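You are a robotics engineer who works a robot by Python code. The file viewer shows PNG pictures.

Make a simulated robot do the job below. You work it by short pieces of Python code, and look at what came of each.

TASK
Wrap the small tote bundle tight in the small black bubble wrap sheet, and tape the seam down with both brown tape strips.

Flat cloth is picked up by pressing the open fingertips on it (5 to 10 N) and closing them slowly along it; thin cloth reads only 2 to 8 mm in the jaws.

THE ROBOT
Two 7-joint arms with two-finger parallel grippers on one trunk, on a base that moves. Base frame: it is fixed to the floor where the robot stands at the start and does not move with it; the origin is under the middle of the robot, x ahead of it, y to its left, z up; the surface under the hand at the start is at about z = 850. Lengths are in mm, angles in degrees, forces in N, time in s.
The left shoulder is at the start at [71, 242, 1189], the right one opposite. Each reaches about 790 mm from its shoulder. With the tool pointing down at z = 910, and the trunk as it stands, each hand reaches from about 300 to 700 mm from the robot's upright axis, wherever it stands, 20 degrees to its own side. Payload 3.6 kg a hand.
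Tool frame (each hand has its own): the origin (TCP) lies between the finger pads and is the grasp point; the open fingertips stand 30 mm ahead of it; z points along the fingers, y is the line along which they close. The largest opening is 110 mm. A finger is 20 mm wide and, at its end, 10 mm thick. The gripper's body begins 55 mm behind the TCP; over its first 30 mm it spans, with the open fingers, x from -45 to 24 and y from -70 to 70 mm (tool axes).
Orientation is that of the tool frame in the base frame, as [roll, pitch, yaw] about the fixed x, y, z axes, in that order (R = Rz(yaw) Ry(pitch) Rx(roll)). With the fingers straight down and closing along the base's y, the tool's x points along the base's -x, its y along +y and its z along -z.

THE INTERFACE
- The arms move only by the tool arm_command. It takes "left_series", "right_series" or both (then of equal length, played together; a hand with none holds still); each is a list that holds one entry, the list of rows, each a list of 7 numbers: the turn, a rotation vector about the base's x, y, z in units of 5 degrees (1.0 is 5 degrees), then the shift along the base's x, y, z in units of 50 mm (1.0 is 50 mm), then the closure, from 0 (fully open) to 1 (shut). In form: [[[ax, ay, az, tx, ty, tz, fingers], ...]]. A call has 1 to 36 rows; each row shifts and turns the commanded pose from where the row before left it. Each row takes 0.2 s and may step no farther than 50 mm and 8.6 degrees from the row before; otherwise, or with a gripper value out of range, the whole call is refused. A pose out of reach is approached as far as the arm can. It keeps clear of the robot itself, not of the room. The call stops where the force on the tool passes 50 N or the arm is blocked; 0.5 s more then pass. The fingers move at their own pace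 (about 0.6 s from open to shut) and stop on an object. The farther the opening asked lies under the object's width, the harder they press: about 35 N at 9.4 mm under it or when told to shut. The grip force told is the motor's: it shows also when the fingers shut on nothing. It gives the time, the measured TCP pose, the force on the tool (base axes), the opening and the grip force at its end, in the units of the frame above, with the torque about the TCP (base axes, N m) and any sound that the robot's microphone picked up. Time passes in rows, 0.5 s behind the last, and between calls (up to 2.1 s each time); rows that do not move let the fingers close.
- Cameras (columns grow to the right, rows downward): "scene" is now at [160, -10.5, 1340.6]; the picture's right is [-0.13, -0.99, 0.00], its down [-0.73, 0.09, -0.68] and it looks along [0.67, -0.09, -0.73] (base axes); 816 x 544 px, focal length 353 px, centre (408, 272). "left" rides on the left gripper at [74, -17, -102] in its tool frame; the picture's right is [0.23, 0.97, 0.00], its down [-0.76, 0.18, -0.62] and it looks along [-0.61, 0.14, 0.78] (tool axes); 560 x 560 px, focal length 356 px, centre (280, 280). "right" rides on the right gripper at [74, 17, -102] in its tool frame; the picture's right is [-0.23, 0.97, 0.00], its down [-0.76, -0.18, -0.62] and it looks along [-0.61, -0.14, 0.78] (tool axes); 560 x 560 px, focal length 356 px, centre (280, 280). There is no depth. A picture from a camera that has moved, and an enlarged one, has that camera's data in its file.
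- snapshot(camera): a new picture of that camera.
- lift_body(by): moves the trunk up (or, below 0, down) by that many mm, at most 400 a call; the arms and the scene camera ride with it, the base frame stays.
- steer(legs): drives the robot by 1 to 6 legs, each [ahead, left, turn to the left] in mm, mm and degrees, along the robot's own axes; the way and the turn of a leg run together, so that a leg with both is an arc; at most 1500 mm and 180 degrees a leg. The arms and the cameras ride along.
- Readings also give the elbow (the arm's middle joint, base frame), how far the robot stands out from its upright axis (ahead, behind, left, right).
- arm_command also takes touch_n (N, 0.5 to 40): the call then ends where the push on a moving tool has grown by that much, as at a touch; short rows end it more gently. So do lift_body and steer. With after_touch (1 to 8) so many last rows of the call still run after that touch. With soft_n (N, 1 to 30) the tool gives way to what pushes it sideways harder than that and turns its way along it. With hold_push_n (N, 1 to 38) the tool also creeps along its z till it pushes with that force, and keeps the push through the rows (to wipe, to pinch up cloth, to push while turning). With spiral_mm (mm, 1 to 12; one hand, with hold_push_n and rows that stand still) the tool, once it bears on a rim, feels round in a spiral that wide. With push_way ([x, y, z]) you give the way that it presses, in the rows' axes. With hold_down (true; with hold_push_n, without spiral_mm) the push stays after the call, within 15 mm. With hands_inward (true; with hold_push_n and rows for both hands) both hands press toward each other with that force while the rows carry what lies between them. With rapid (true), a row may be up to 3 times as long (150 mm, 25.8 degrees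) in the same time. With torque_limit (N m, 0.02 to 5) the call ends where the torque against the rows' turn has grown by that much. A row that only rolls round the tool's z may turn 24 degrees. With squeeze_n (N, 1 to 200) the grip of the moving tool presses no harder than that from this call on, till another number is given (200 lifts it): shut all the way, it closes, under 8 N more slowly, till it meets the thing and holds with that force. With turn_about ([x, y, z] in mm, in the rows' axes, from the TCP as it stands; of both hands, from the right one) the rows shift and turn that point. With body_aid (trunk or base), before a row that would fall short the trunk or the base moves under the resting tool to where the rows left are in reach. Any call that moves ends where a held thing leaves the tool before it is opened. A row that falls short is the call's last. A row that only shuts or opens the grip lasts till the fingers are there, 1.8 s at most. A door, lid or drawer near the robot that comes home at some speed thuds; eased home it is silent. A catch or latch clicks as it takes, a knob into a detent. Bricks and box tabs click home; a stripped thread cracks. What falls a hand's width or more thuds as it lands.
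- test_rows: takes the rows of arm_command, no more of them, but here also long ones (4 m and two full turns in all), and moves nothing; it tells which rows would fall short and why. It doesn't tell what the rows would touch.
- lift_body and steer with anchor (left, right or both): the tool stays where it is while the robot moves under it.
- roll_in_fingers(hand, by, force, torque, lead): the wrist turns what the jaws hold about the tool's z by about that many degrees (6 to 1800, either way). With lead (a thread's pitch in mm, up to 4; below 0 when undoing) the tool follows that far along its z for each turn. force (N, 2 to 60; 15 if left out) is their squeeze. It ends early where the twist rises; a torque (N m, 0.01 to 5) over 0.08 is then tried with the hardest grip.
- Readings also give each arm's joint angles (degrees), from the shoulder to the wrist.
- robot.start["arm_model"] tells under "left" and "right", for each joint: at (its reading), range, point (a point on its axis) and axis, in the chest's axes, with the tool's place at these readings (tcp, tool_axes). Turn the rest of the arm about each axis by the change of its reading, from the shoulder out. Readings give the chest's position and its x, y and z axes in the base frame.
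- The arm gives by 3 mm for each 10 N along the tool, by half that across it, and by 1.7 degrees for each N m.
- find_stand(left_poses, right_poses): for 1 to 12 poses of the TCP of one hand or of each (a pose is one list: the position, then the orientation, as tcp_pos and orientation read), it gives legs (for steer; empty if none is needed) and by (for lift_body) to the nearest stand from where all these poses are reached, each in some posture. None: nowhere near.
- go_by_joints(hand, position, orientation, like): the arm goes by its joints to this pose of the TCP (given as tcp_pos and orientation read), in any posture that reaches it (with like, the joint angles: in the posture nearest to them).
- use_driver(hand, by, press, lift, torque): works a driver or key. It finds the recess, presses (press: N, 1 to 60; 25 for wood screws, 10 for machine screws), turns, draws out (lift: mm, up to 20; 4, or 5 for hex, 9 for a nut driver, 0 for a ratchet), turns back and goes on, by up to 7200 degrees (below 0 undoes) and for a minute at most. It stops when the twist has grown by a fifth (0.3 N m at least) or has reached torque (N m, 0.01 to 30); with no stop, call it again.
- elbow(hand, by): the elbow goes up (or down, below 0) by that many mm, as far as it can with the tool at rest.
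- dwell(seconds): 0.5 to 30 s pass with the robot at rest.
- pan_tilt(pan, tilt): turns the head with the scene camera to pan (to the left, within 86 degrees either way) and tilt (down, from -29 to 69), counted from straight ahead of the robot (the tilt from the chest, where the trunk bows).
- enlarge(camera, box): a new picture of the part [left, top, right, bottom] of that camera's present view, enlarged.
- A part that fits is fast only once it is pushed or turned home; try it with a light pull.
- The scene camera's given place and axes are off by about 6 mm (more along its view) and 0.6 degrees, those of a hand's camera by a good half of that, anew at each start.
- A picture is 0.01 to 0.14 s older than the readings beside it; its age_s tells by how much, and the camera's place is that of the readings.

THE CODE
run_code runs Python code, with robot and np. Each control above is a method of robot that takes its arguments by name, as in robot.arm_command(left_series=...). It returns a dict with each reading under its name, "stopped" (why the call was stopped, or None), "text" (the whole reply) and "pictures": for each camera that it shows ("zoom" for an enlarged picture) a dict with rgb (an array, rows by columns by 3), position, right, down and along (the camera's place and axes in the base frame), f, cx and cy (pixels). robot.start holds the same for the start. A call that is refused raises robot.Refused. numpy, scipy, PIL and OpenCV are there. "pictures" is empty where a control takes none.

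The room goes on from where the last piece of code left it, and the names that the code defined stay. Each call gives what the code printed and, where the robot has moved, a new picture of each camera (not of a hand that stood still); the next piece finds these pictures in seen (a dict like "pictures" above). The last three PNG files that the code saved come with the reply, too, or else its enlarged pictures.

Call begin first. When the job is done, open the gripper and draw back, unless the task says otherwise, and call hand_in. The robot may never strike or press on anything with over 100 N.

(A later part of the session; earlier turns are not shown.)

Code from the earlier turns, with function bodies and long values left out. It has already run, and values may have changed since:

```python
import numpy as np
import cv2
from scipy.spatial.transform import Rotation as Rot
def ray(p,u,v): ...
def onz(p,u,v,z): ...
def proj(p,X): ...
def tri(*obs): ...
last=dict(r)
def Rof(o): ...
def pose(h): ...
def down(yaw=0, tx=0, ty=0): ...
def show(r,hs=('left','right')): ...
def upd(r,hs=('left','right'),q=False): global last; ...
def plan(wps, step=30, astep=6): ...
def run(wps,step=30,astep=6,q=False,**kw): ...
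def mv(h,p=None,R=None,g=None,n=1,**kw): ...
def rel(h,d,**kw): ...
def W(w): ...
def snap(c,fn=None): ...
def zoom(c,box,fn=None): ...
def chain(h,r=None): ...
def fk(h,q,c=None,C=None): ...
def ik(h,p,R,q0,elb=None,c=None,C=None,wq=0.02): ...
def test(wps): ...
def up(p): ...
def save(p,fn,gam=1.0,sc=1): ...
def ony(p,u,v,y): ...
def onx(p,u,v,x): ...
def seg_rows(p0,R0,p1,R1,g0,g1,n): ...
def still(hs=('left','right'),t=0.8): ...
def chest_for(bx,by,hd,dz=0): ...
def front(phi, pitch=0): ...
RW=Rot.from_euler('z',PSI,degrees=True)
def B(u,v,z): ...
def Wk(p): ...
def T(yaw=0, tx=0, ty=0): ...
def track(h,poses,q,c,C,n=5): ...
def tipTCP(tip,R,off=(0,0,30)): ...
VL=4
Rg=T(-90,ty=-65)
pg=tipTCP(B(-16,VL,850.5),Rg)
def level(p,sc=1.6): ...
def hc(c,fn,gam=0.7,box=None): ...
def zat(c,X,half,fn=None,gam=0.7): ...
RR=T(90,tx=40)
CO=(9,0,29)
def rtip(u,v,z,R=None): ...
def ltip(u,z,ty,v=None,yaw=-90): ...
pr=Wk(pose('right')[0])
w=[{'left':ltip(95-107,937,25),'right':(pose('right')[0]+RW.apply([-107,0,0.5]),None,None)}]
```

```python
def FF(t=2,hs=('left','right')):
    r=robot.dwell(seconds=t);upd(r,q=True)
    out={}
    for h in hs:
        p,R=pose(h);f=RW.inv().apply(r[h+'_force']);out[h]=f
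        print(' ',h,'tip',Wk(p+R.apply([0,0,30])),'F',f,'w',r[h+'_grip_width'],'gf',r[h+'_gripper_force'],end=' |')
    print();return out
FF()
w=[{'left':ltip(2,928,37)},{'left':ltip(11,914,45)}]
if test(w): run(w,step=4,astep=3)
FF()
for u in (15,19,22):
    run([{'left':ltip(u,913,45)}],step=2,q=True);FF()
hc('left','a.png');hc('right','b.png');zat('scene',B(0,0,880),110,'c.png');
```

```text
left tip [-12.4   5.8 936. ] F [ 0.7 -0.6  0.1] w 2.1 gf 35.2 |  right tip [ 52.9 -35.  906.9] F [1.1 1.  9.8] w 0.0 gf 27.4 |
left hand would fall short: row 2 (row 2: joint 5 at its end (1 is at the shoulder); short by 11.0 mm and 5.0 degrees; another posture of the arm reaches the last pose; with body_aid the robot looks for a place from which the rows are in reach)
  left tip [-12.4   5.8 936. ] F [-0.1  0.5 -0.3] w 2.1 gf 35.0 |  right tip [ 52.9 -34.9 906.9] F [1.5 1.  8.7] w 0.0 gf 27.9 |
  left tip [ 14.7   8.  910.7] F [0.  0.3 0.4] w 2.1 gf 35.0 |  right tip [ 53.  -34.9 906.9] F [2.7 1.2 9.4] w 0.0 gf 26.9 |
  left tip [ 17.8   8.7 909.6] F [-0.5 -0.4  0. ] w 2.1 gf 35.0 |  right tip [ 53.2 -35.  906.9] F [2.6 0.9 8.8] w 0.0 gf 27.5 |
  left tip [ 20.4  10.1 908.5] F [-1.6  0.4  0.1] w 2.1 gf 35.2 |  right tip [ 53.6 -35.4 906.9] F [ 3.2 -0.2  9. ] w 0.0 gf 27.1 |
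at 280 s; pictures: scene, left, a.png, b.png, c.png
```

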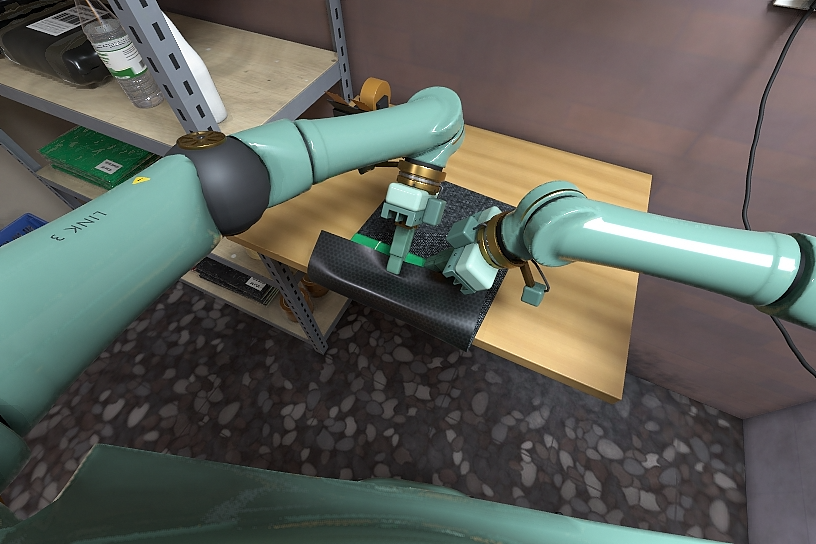

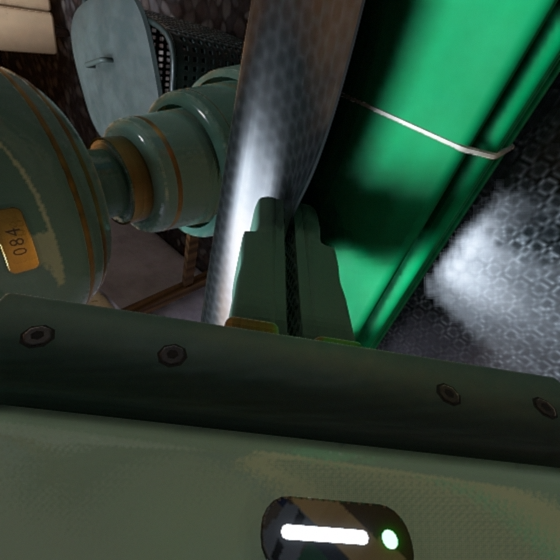

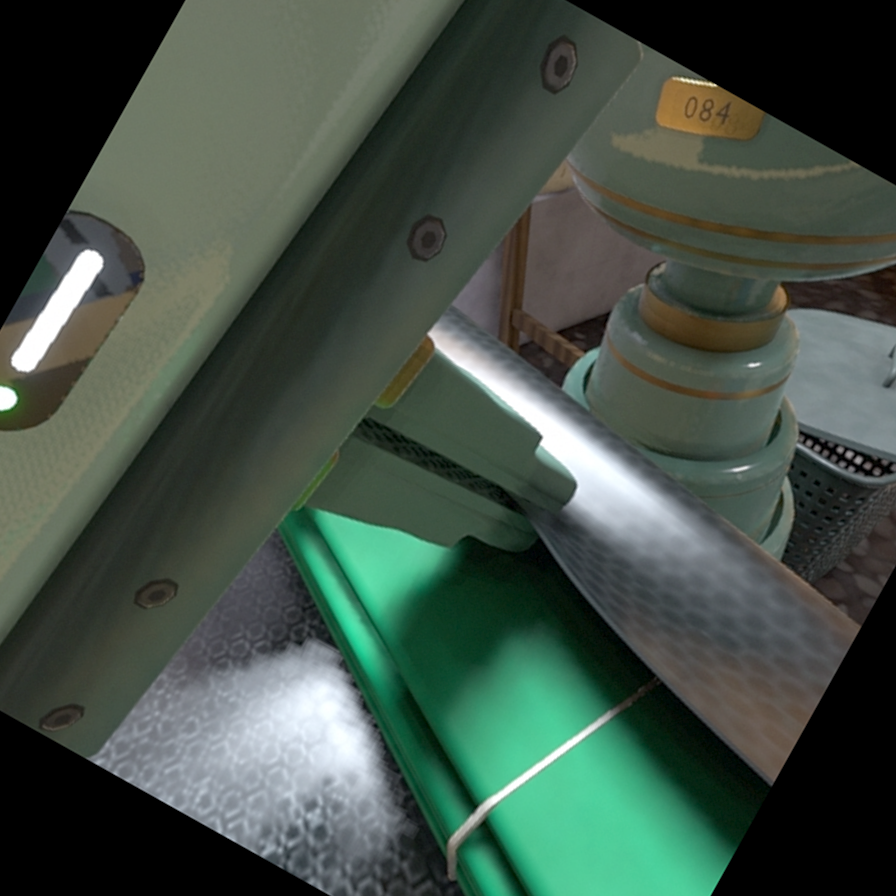

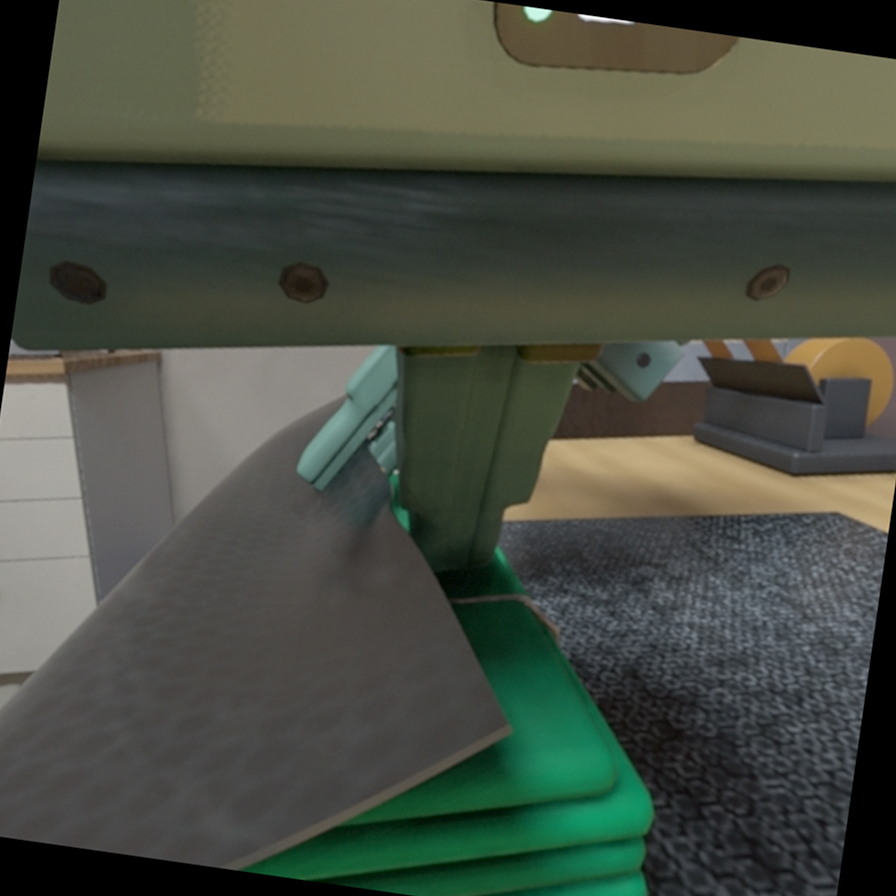

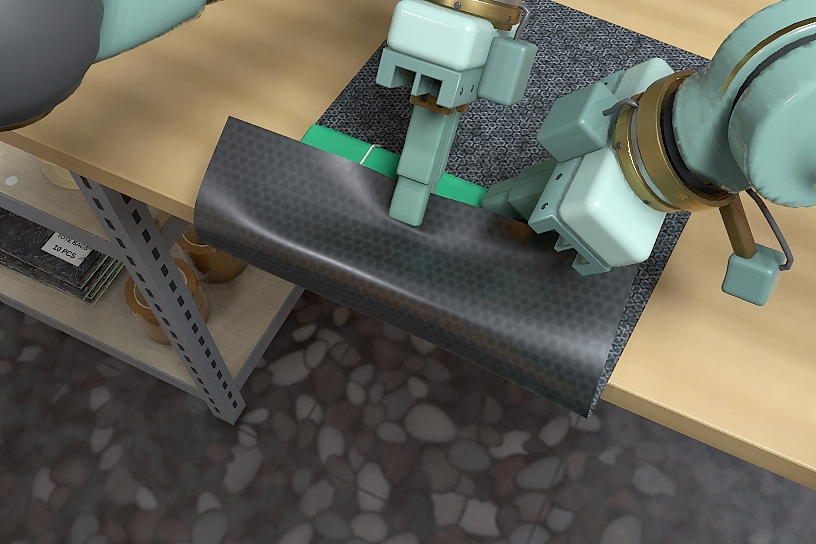

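```python
print(last['left_joint angles'],last['left_orientation'])
r=robot.arm_command(left_series=[[[0,0,0,0,0,-1.5/50,1]]*4],touch_n=5);upd(r,('left',));FF()
```

```text
[80.9, 2.0, -89.1, 48.7, 163.3, -152.4, 8.0] [-139.3, -0.2, 93.4]
t 280.6 stopped stopped in row 2 (left hand): the force on the tool changed by as much as was asked; the commanded pose now lies on the row's line, as far along as the tool got
  left pos [406.2, -107.5, 930.3] ori [-139.4, -0.2, 93.4] F [0.1, 0.2, 1.6] w 2.1 gf 34.1 elb [262.9, 6.0, 1130.6]
  left tip [ 22.5   9.4 908. ] F [ 0.6 -0.2  2.5] w 2.1 gf 35.0 |  right tip [ 54.  -35.3 906. ] F [ 0.9 -0.5  2.4] w 0.0 gf 27.6 |
at 283 s; pictures: scene
```

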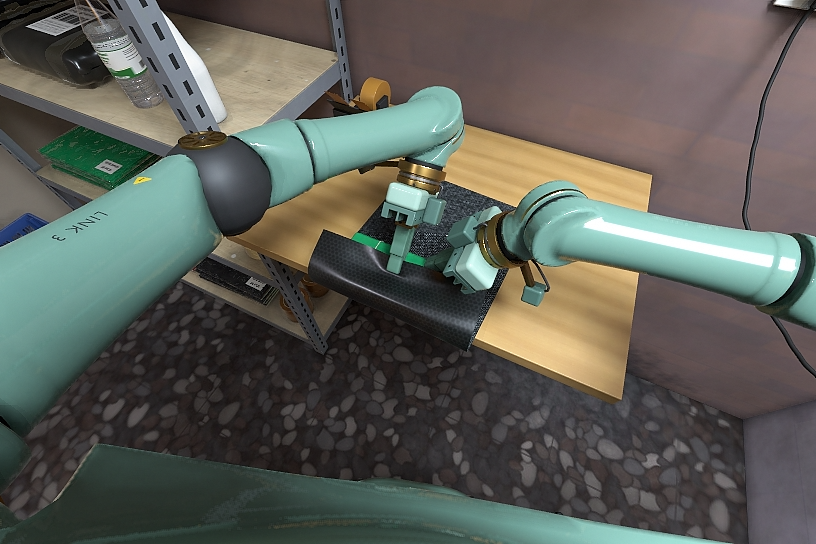

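```python
run([{'right':(rtip(56,-42,925),RR)},{'right':(rtip(25,-42,925),RR)},{'right':(rtip(25,-42,908),RR)}],step=5,q=True)
FF()
mv('right',rtip(25,-42,899),RR,step=1.5,touch_n=5);FF()
hc('left','a.png');hc('right','b.png');zat('scene',B(0,0,880),110,'c.png');
```

```text
left tip [ 22.5   9.4 908. ] F [0.9 0.9 2.1] w 2.1 gf 35.0 |  right tip [ 24.8 -34.4 914. ] F [ 0.8 -0.4  0.1] w 0.0 gf 27.7 |
t 290.2 stopped stopped in row 7 (right hand): the force on the tool changed by as much as was asked; the commanded pose now lies on the row's line, as far along as the tool got
  right pos [394.8, -172.8, 932.7] ori [-180.0, 40.2, -87.8] F [0.7, -0.1, 3.6] w 0.0 gf 27.6 elb [428.9, -580.8, 1101.0]
  left tip [ 22.5   9.4 908. ] F [-0.2  0.6  1.6] w 2.1 gf 34.8 |  right tip [ 26.2 -34.5 909.5] F [0.3 0.4 1.4] w 0.0 gf 27.0 |
at 294 s; pictures: scene, right, a.png, b.png, c.png
```

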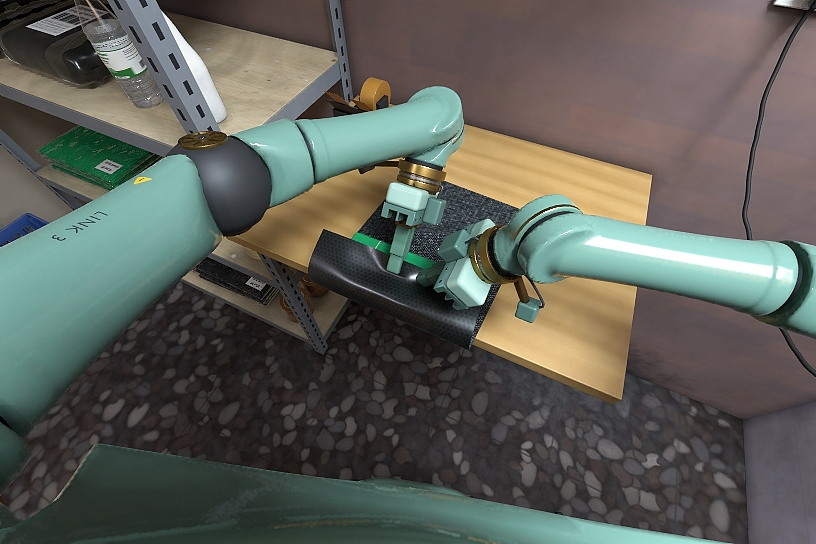

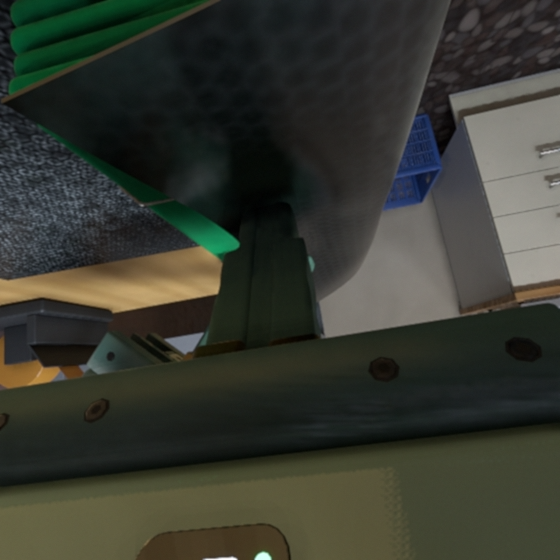

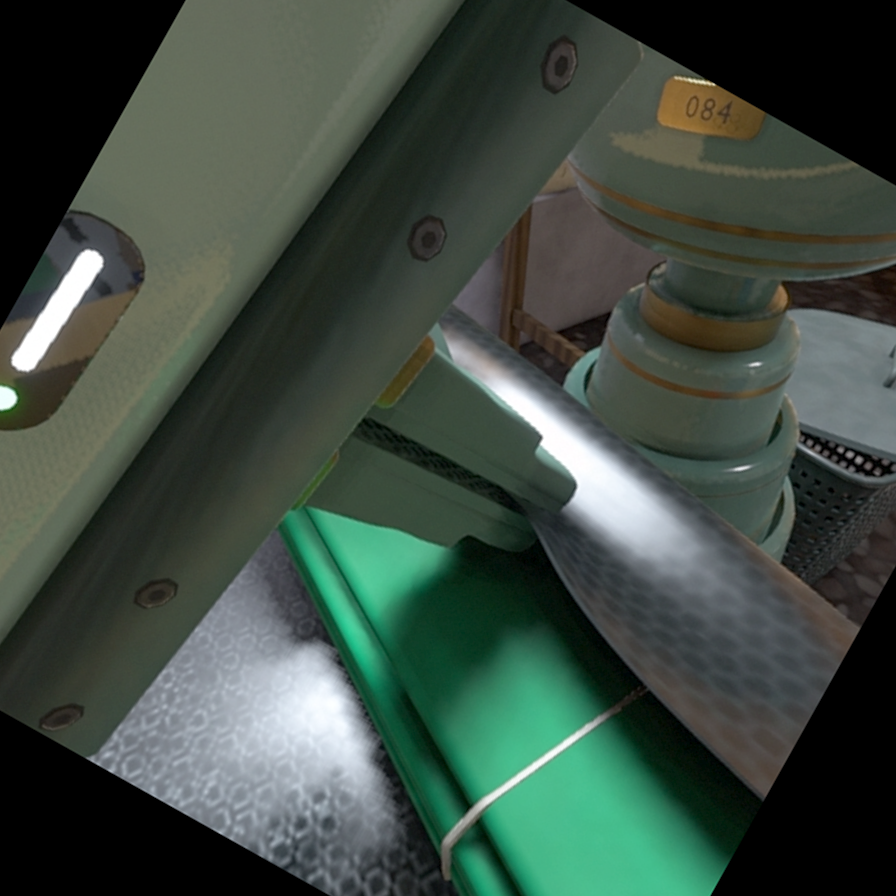

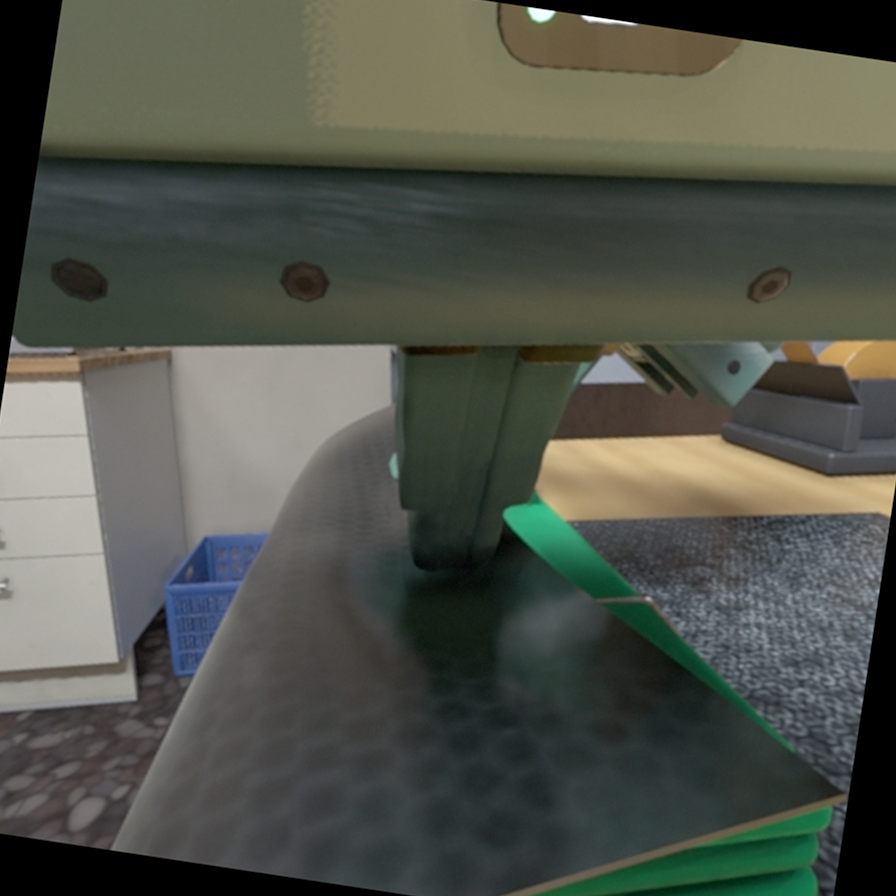

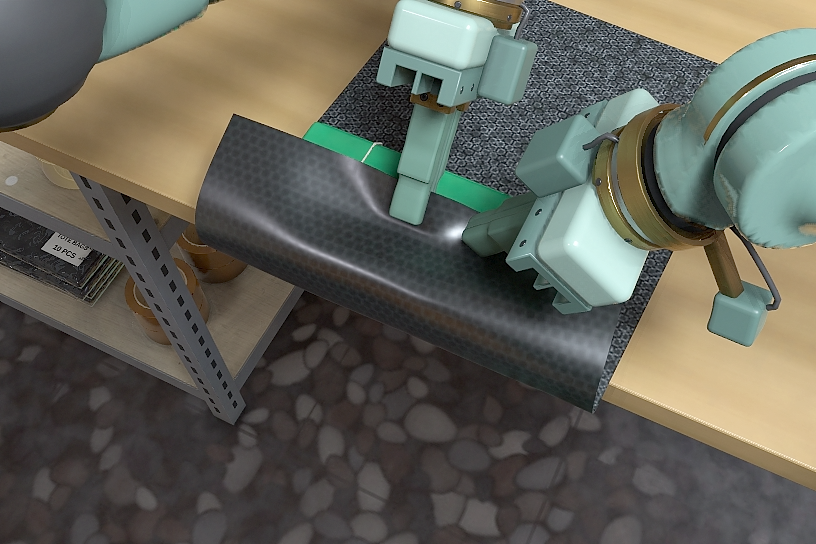

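```python
rel('right',[0,0,-4],step=1.5,q=True);FF(1.5)
p,R=pose('left')
w=[{'left':(p+[0,0,4],None,W(12)),'n':3},{'left':ltip(36,922,35,v=9)},{'left':ltip(48,945,20,v=9)},{'left':ltip(40,990,0,v=20)}]
if test(w): run(w,step=5,astep=3)
FF(1.5)
hc('left','a.png');hc('right','b.png');zat('scene',B(0,0,880),110,'c.png');
```

```text
left tip [ 19.8  10.8 908.3] F [-1.1 -0.2  0.1] w 2.1 gf 35.1 |  right tip [ 23.8 -34.7 908.2] F [-2.6  0.5 10.3] w 0.0 gf 27.5 |
t 303.8 stopped None
  left pos [405.0, -100.0, 1019.7] ori [179.8, 0.1, 92.6] F [0.1, -0.2, 0.2] w 12.1 gf 0.0 elb [215.9, 113.1, 1164.8]
  left tip [ 39.6  18.3 989.5] F [-0.  -0.5 -0.1] w 12.1 gf 0.0 |  right tip [ 25.2 -34.9 908.6] F [-1.2  0.5  9.9] w 0.0 gf 27.0 |
at 305 s; pictures: scene, left, a.png, b.png, c.png
```

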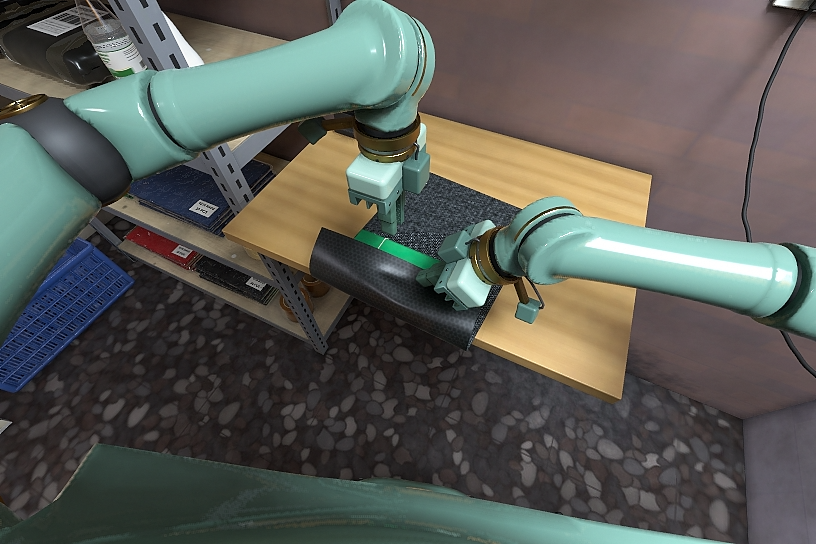

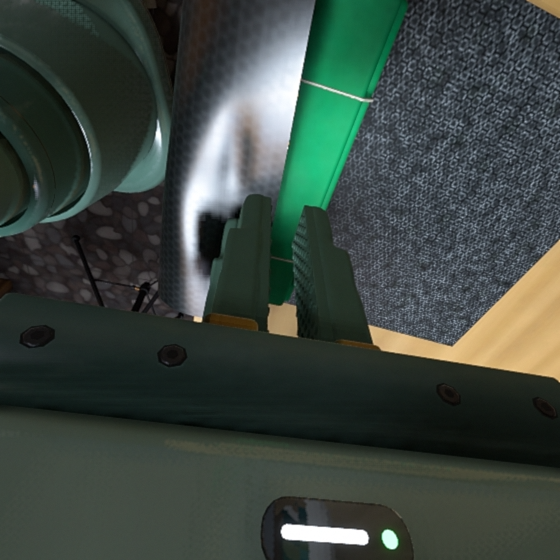

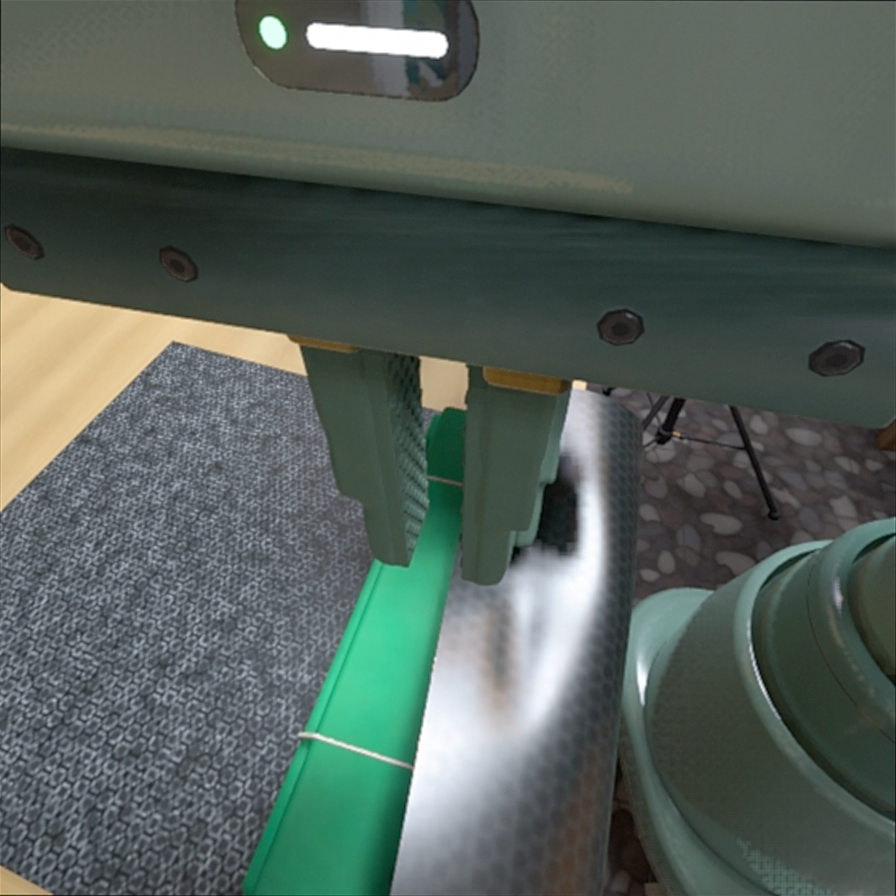

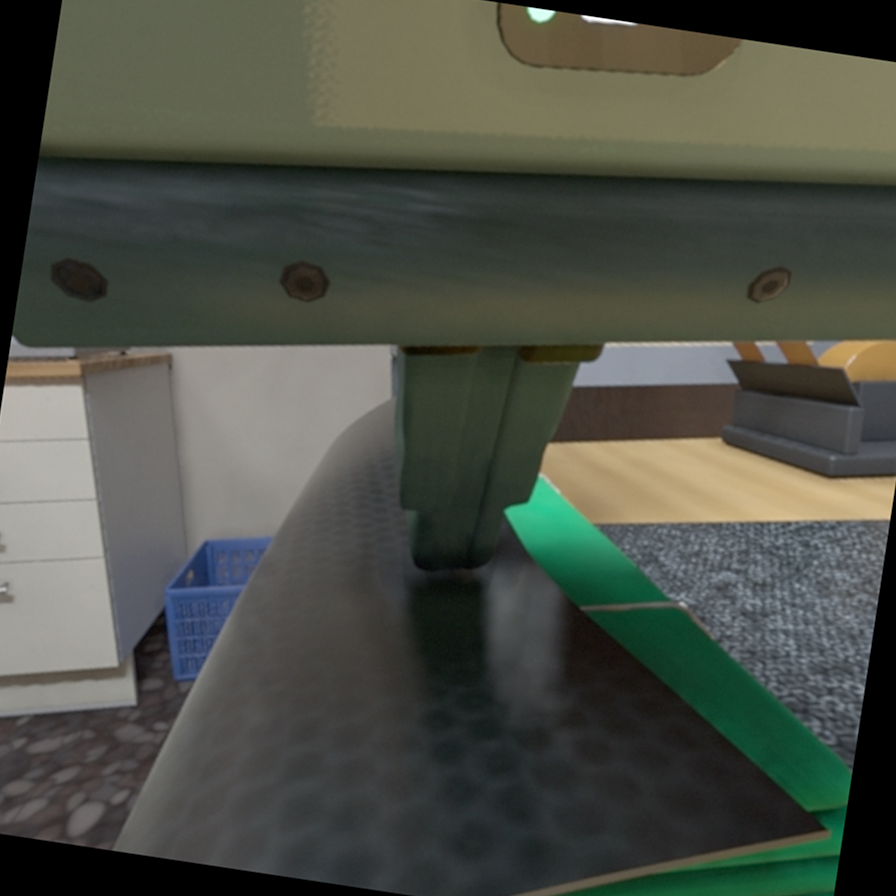

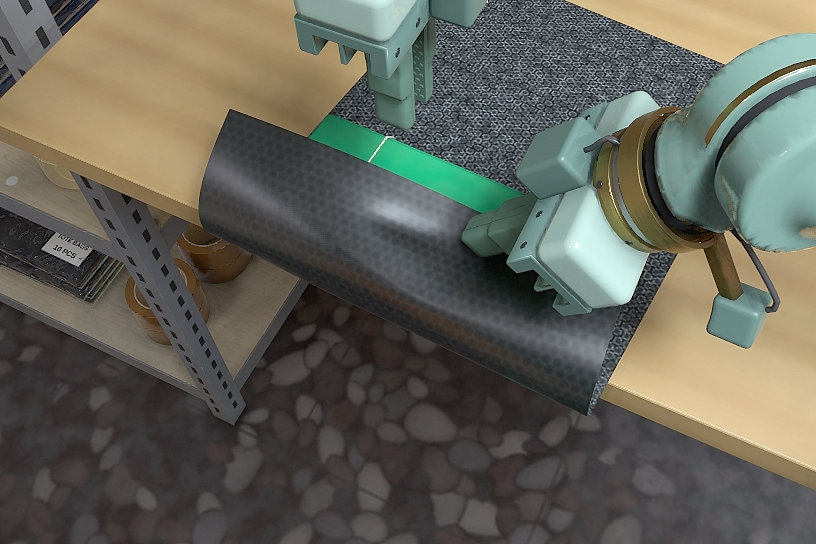

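```python
RV=T(-90,tx=-35)
w=[{'left':(B(10,120,1020),T(-90,tx=-10),0)},{'left':(B(0,205,990),RV,0)},{'left':(B(0,215,915),RV,0)}]
if test(w): run(w,step=20)
print(chain('left')[3:6])
e1=hc('left','a.png',0.6)
e2=zat('left',B(20,110,875),110,'b.png',0.6)
```

```text
t 308.8 stopped None
  left pos [359.5, 94.3, 914.8] ori [179.9, 34.9, 92.1] F [0.3, -1.0, -0.9] w 110.0 gf 0.1 elb [70.4, 181.4, 1073.2]
[[  66.8  183.  1073.3]
 [ 159.9  206.5 1062.8]
 [ 355.6  202.5 1070.7]]
at 309 s; pictures: scene, left, a.png, b.png
```

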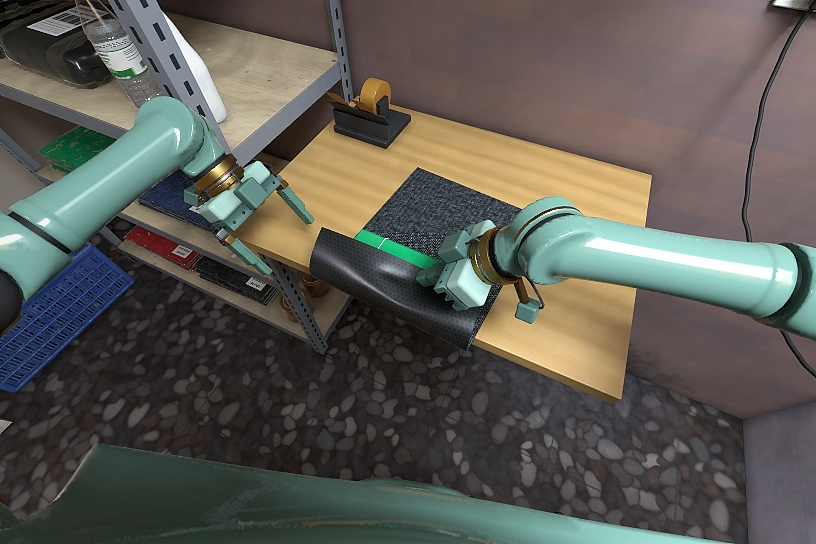

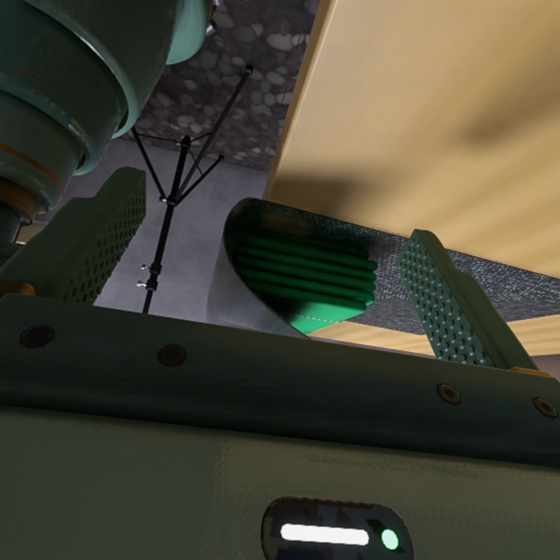

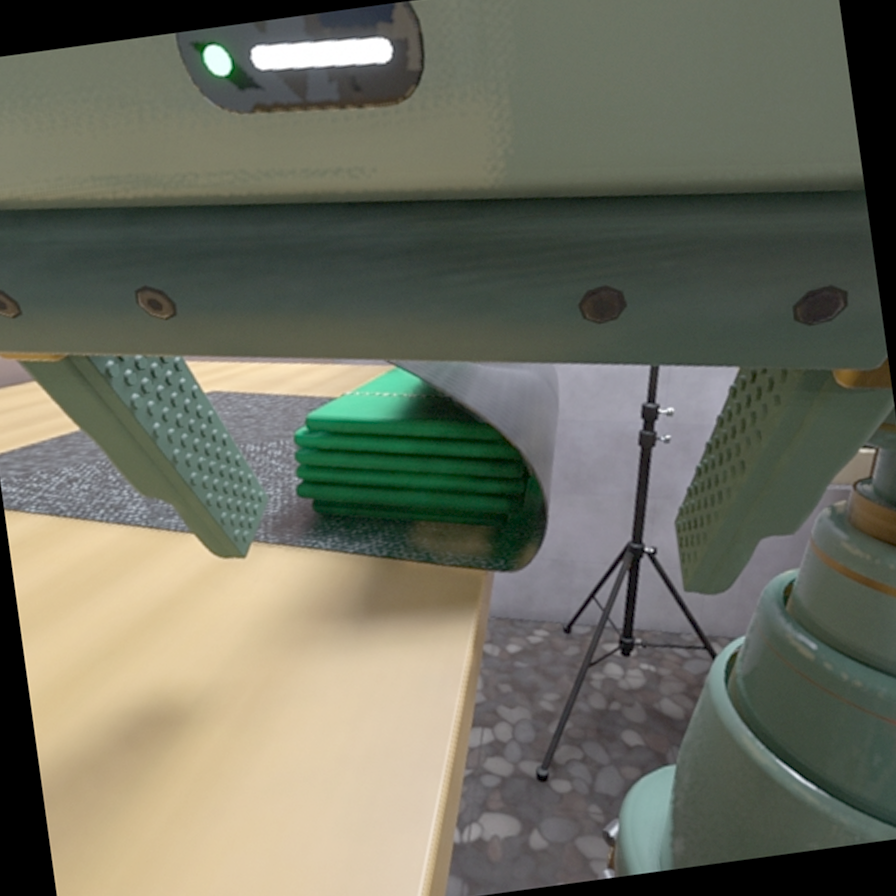

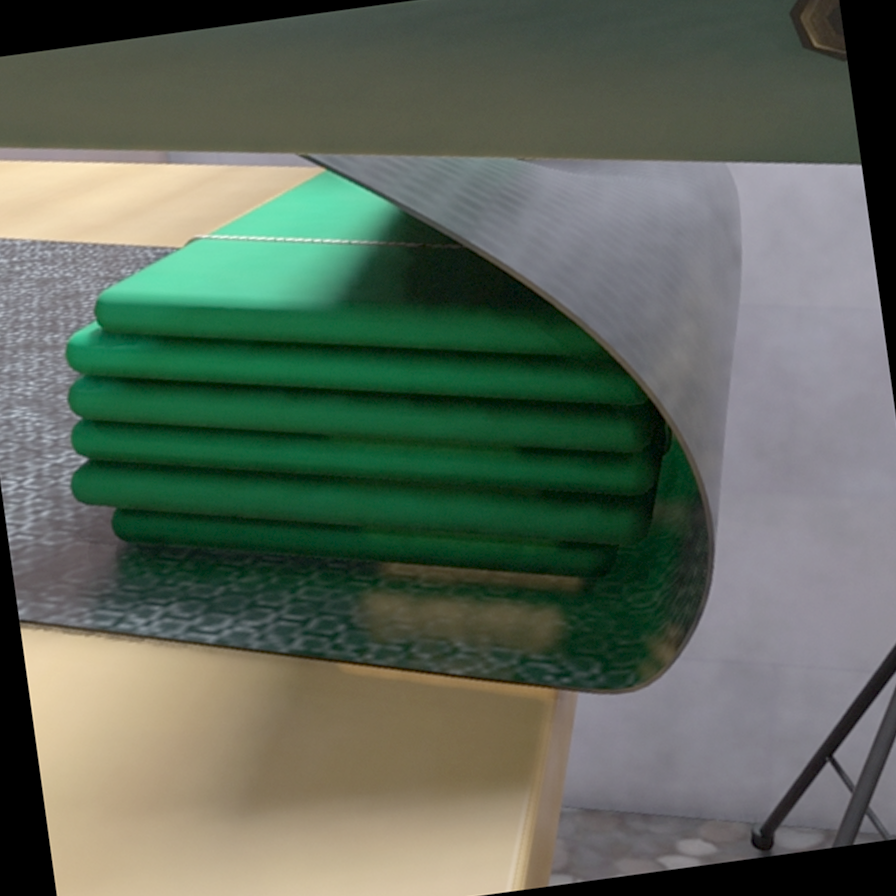

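```python
def onv(p,u,v,vv):
    o,d=ray(p,u,v);o=Wk(o);d=RW.inv().apply(d);return o+d*(vv-o[1])/d[1]
for n,a in [('far2',(68,350)),('far5',(72,485)),('near5',(648,520)),('near3',(664,430)),('topfar',(100,298)),('botfar',(115,540)),('botnear',(605,573))]: print(n,onv(e2,*a,109))
for a in [(20,623),(400,672),(560,690),(640,688),(700,620),(713,550),(680,440),(600,340),(450,240),(300,156)]: print(onv(e2,*a,141))
print('edge',Wk(onz(e2,570,700,850)),Wk(onz(e2,545,890,850)))
```

```text
far2 [ 85.3 109.  888.4]
far5 [ 86.6 109.  863.7]
near5 [-13.5 109.  863.2]
near3 [-15.5 109.  879.1]
topfar [ 78.9 109.  897.7]
botfar [ 79.4 109.  853.8]
botnear [ -6.7 109.  853.1]
[ 82.6 141.  853.3]
[ 22.5 141.  849.5]
[ -1.7 141.  848.4]
[-13.5 141.  849.7]
[-21.7 141.  861.4]
[-23.  141.  872.4]
[-17.6 141.  888.7]
[ -6.1 141.  902.7]
[ 14.7 141.  916.1]
[ 35.4 141.  927.1]
edge [ -3.6 146.5 850. ] [ -3.8 190.4 850. ]
at 309 s; pictures: none, as the robot has not moved
```

```python
za=zoom('scene',[290,150,560,360]);save(za,'a.png',0.7)
```

```text
at 309 s; pictures: a.png
```

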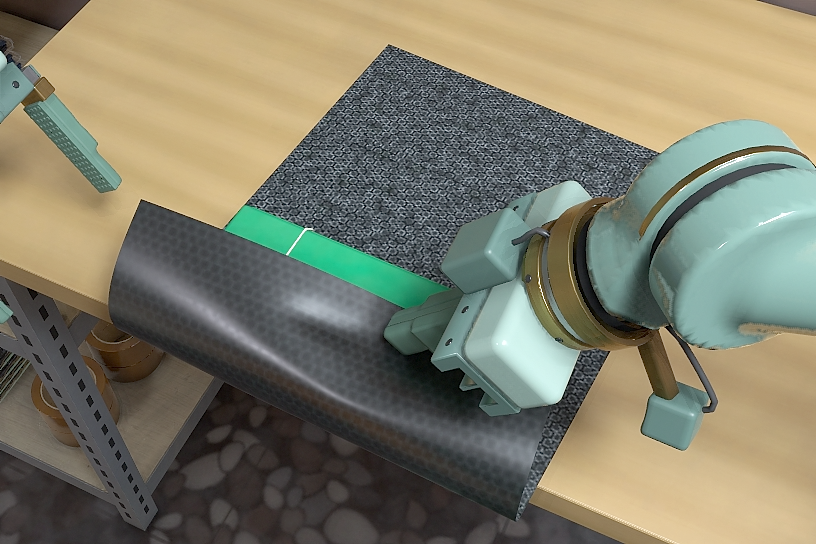

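```python
for n,a,z in [('shFL',(389,45),851),('shF',(655,153),851),('shL',(250,202),851),('shR',(607,353),851),('shR',(537,486),851),('bFL',(246,206),899),('bF',(447,288),899),('edgeL',(110,303),850),('edgeR',(537,488),850),('edgeR',(690,544),850)]: print(n,Wk(onz(za,*a,z)))
```

```text
shFL [321.2 105.9 851. ]
shF [ 295.4 -129.1  851. ]
shL [119.5 125.4 851. ]
shR [ 106.4 -149.1  851. ]
shR [  -1.6 -139.   851. ]
bFL [ 80.8 100.9 899. ]
bF [ 76.2 -44.8 899. ]
edgeL [  0.4 167.1 850. ]
edgeR [  -2.3 -139.4  850. ]
edgeR [   2.8 -230.3  850. ]
at 309 s; pictures: none, as the robot has not moved
```

```python
zz=zat('scene',B(0,0,880),110)
for t,a,b in [(262,(607,385),(683,213)),(280,(607,385),(685,212)),(294,(606,387),(671,252)),(305,(606,387),(672,255))]:
    A=Wk(onz(zz,*a,851));Bq=Wk(onz(zz,*b,851));d=Bq-A;print(t,A,Bq,np.degrees(np.arctan2(d[1],d[0])))
for t,a,b in [(262,(318,124),(556,165)),(280,(316,123),(487,192)),(294,(316,122),(506,196)),(305,(330,114),(521,193))]:
    A=Wk(onz(zz,*a,899));Bq=Wk(onz(zz,*b,899));d=A-Bq;print(t,A,Bq,np.degrees(np.arctan2(-d[0],d[1])))
```

```text
262 [  -3.5 -139.1  851. ] [ 143. -144.  851.] -1.9095513139193343
280 [  -3.5 -139.1  851. ] [ 144.4 -145.1  851. ] -2.288197070753946
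294 [  -5. -139.  851.] [ 108.  -146.1  851. ] -3.554609297787756
305 [  -5. -139.  851.] [ 105.9 -147.4  851. ] -4.307578047451073
262 [ 70.2 104.3 899. ] [107.4 -56.3 899. ] 13.046299088454292
280 [ 70.4 106.  899. ] [ 67.4 -23.9 899. ] -1.3080884521686391
294 [ 71.2 106.4 899. ] [ 69.8 -36.3 899. ] -0.5508157580469699
305 [ 81.6 101.3 899. ] [ 76.2 -44.2 899. ] -2.139178473393415
at 309 s; pictures: 299_zoom.png
```

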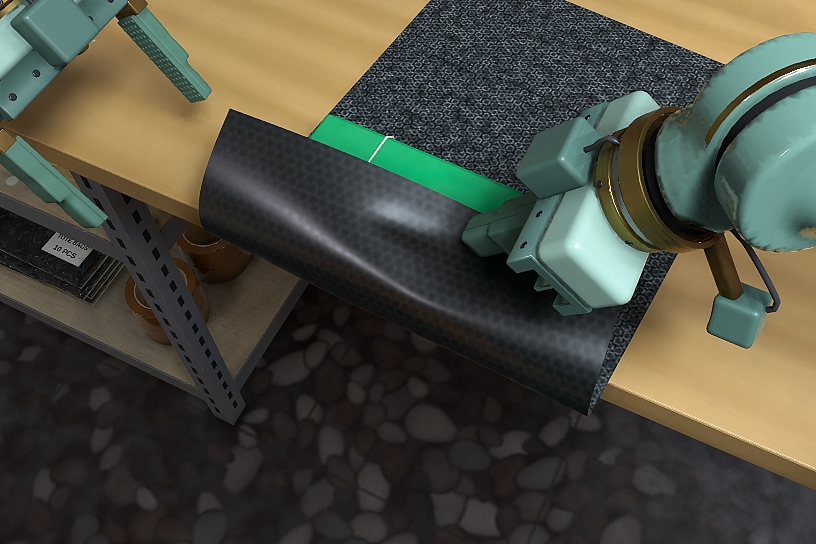

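```python
mv('left',B(-40,230,1000),T(-70,tx=-15),step=20,q=True)
p,R=pose('right')
mv('right',p+RW.apply([95,6,0.8]),Rot.from_euler('z',4,degrees=True)*R,step=5)
p,R=pose('right')
run([{'right':(p+[0,0,12],None)},{'right':(p+RW.apply([-25,0,40]),None)},{'right':(p+RW.apply([-70,0,55]),None)},{'right':(p+RW.apply([-125,0,45]),None)},{'right':(p+RW.apply([-125,-40,130]),None)}],step=6)
mv('right',B(100,-200,1040),T(90,tx=15),g=0)
za=zoom('scene',[290,130,590,380]);save(za,'a.png',0.7)
```

```text
t 314.6 stopped None
  right pos [486.6, -163.1, 930.4] ori [179.8, 40.4, -83.5] F [-2.2, 0.5, 8.4] w 0.0 gf 27.1 elb [433.4, -565.2, 1113.1]
t 323.8 stopped None
  right pos [365.1, -207.9, 1056.7] ori [-180.0, 40.0, -83.8] F [-0.5, 0.3, 0.4] w 0.0 gf 27.4 elb [446.1, -609.5, 1188.3]
t 325.5 stopped None
  right pos [474.9, -314.7, 1042.7] ori [179.7, 15.3, -87.6] F [0.5, 0.2, 0.6] w 109.5 gf 0.1 elb [432.0, -651.8, 1229.7]
at 325 s; pictures: scene, right, left, a.png
```

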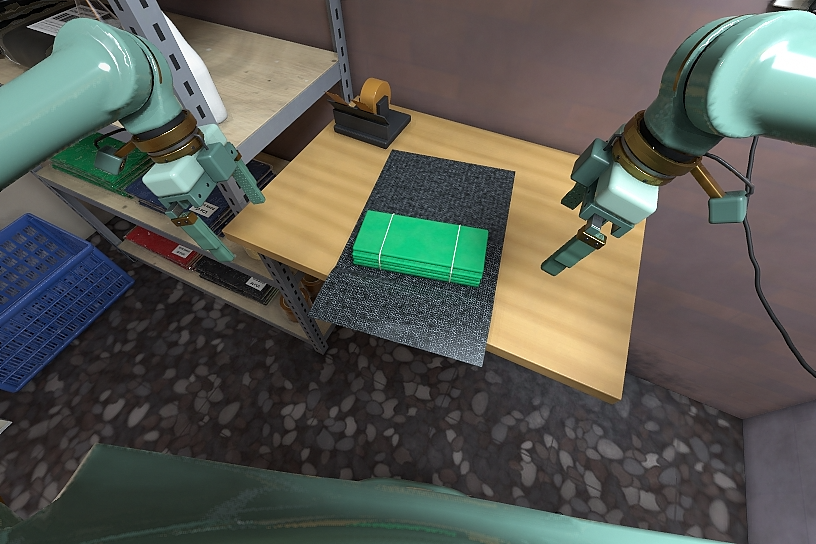

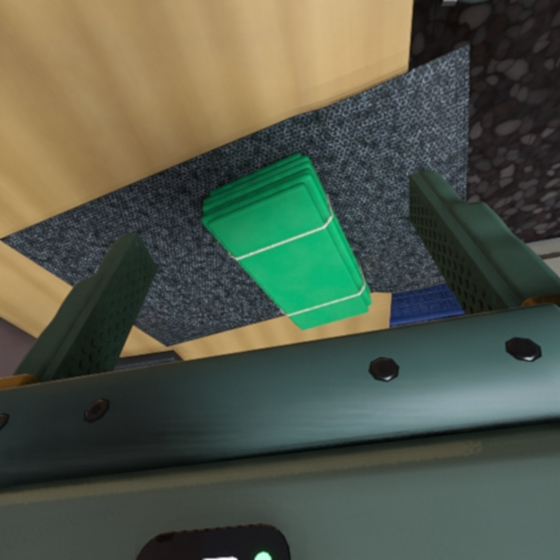

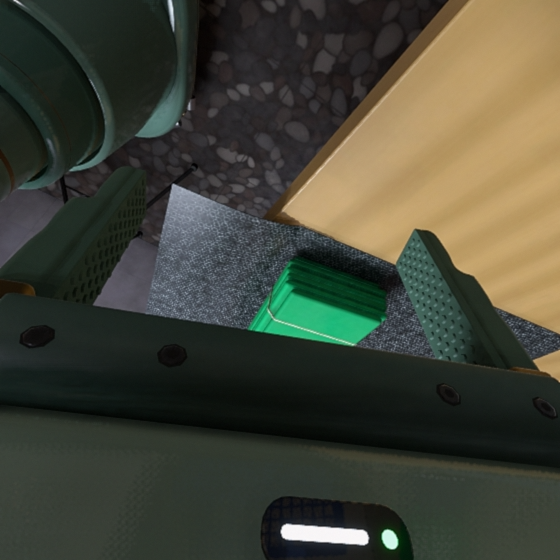

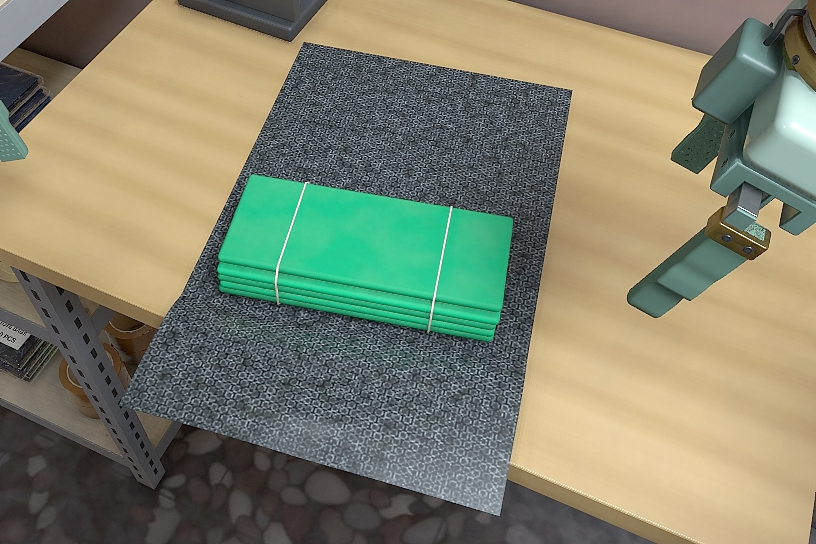

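```python
def ang(A,Bq): d=Bq-A;return round(float(np.degrees(np.arctan2(d[1],d[0]))),2)
Q={}
for n,a,z in [('shFL',(304,42),851),('shFR',(573,90),851),('shL',(190,280),851),('shR',(525,375),851),('shNL',(119,403),848),('shNR',(500,516),850),('tNL',(219,257),900),('tNR',(502,308),900),('tFL',(251,174),900),('tFR',(513,215),900)]: Q[n]=Wk(onz(za,*a,z));print(n,Q[n])
print('sheet',ang(Q['shL'],Q['shFL']),ang(Q['shR'],Q['shFR']),ang(Q['shFR'],Q['shFL'])-90,'bundle',ang(Q['tNR'],Q['tNL'])-90,ang(Q['tFR'],Q['tFL'])-90)
cbn=(Q['tNL']+Q['tNR']+Q['tFL']+Q['tFR'])/4;fm=(Q['shFL']+Q['shFR'])/2;print(cbn,fm,np.linalg.norm((fm-cbn)[:2]),ang(cbn,fm))
```

```text
shFL [353.1 184.1 851. ]
shFR [400.8 -90.1 851. ]
shL [ 38.4 129.  851. ]
shR [  71.2 -146.2  851. ]
shNL [-79.4 118.4 848. ]
shNR [ -40.1 -164.4  850. ]
tNL [ 38.9  94.5 900. ]
tNR [  86.6 -113.7  900. ]
tFL [124.6 114.6 900. ]
tFR [174.7 -93.  900. ]
sheet 9.93 9.65 9.879999999999995 bundle 12.900000000000006 13.560000000000002
[106.2   0.6 900. ] [377.  47. 851.] 274.689104441537 9.71
at 325 s; pictures: none, as the robot has not moved
```

```python
def TY(yaw,ty=0,tx=0,gy=0):
    # tool yaw and tilt, then the whole turned by gy about the vertical
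    return Rot.from_euler('z',gy,degrees=True)*T(yaw,tx,ty)
a0=9.8;d0=np.array([np.cos(np.radians(a0)),np.sin(np.radians(a0))]);P0=fm[:2]-d0*180;print(P0)
R0=TY(0,ty=-15,gy=a0);R1=TY(0,ty=-15,gy=-0.4)
def tp(u,v,z,R): return tipTCP(B(u,v,z),R)
w=[{'right':(tp(P0[0],P0[1],960,R0),R0,0)},{'right':(tp(P0[0],P0[1],866,R0),R0,0)}]
w2=[{'right':(tp(230,0,854,R1),R1,0)}]
print(test(w+w2))
w=[{'left':(tp(60,150,1000,R0),R0,0)},{'left':(tp(P0[0],P0[1],960,R0),R0,0)},{'left':(tp(P0[0],P0[1],866,R0),R0,0)}]
w2=[{'left':(tp(230,0,854,R1),R1,0)}]
print(test(w+w2))
```

```text
[199.6  16.3]
True
True
at 325 s; pictures: scene
```

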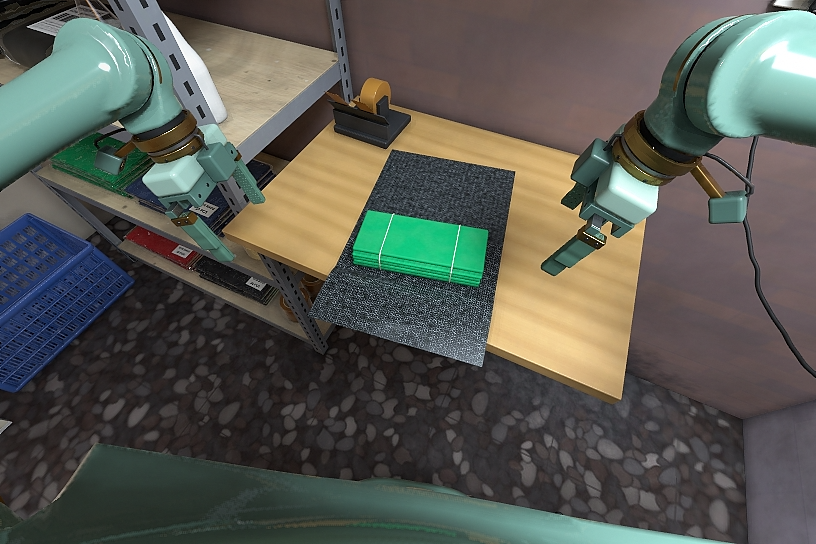

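```python
w=[{'right':(tp(P0[0],P0[1],960,R0),R0,0)},{'right':(tp(P0[0],P0[1],866,R0),R0,0)}]
run(w)
r=rel('right',[0,0,-20],step=2,touch_n=4)
z=pose('right')[0][2]
r=mv('right',n=4,hold_push_n=7,push_way=[0,0,-1])
tgt=tp(230,0,854,R1);tgt[2]=z
r=mv('right',tgt,R1,step=3,astep=1,hold_push_n=7,push_way=[0,0,-1])
rel('right',[0,0,100],step=15)
mv('right',B(100,-200,1040),T(90,tx=15),g=0)
za=zoom('scene',[290,130,590,380]);save(za,'a.png',0.7)
```

```text
t 329.5 stopped None
  right pos [558.7, -98.6, 893.8] ori [180.0, 14.4, -167.7] F [1.4, -0.8, 0.0] w 109.5 gf 0.0 elb [396.6, -360.0, 1161.7]
t 331.4 stopped stopped in row 7 (right hand): the force on the tool changed by as much as was asked; the commanded pose now lies on the row's line, as far along as the tool got
  right pos [557.2, -98.6, 883.6] ori [180.0, 14.5, -167.7] F [0.7, 0.8, 1.7] w 109.5 gf 0.1 elb [391.9, -356.1, 1156.9]
t 332.5 stopped None
  right pos [557.4, -98.4, 883.3] ori [180.0, 14.5, -167.7] F [0.9, -0.3, 9.6] w 109.5 gf 0.0 elb [390.2, -356.6, 1153.3]
t 335.4 stopped None
  right pos [587.9, -109.3, 883.1] ori [-180.0, 14.9, -178.2] F [-0.9, 1.3, 7.1] w 109.5 gf 0.0 elb [367.6, -332.1, 1145.1]
t 337.4 stopped None
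  right pos [588.0, -110.9, 980.6] ori [179.9, 14.9, -178.2] F [0.9, -0.3, 0.0] w 109.5 gf 0.0 elb [402.3, -367.3, 1202.5]
t 341.0 stopped None
  right pos [475.9, -315.0, 1040.8] ori [-180.0, 15.2, -87.4] F [0.2, -0.8, 0.9] w 109.5 gf 0.1 elb [433.0, -652.8, 1219.8]
at 341 s; pictures: scene, a.png
```

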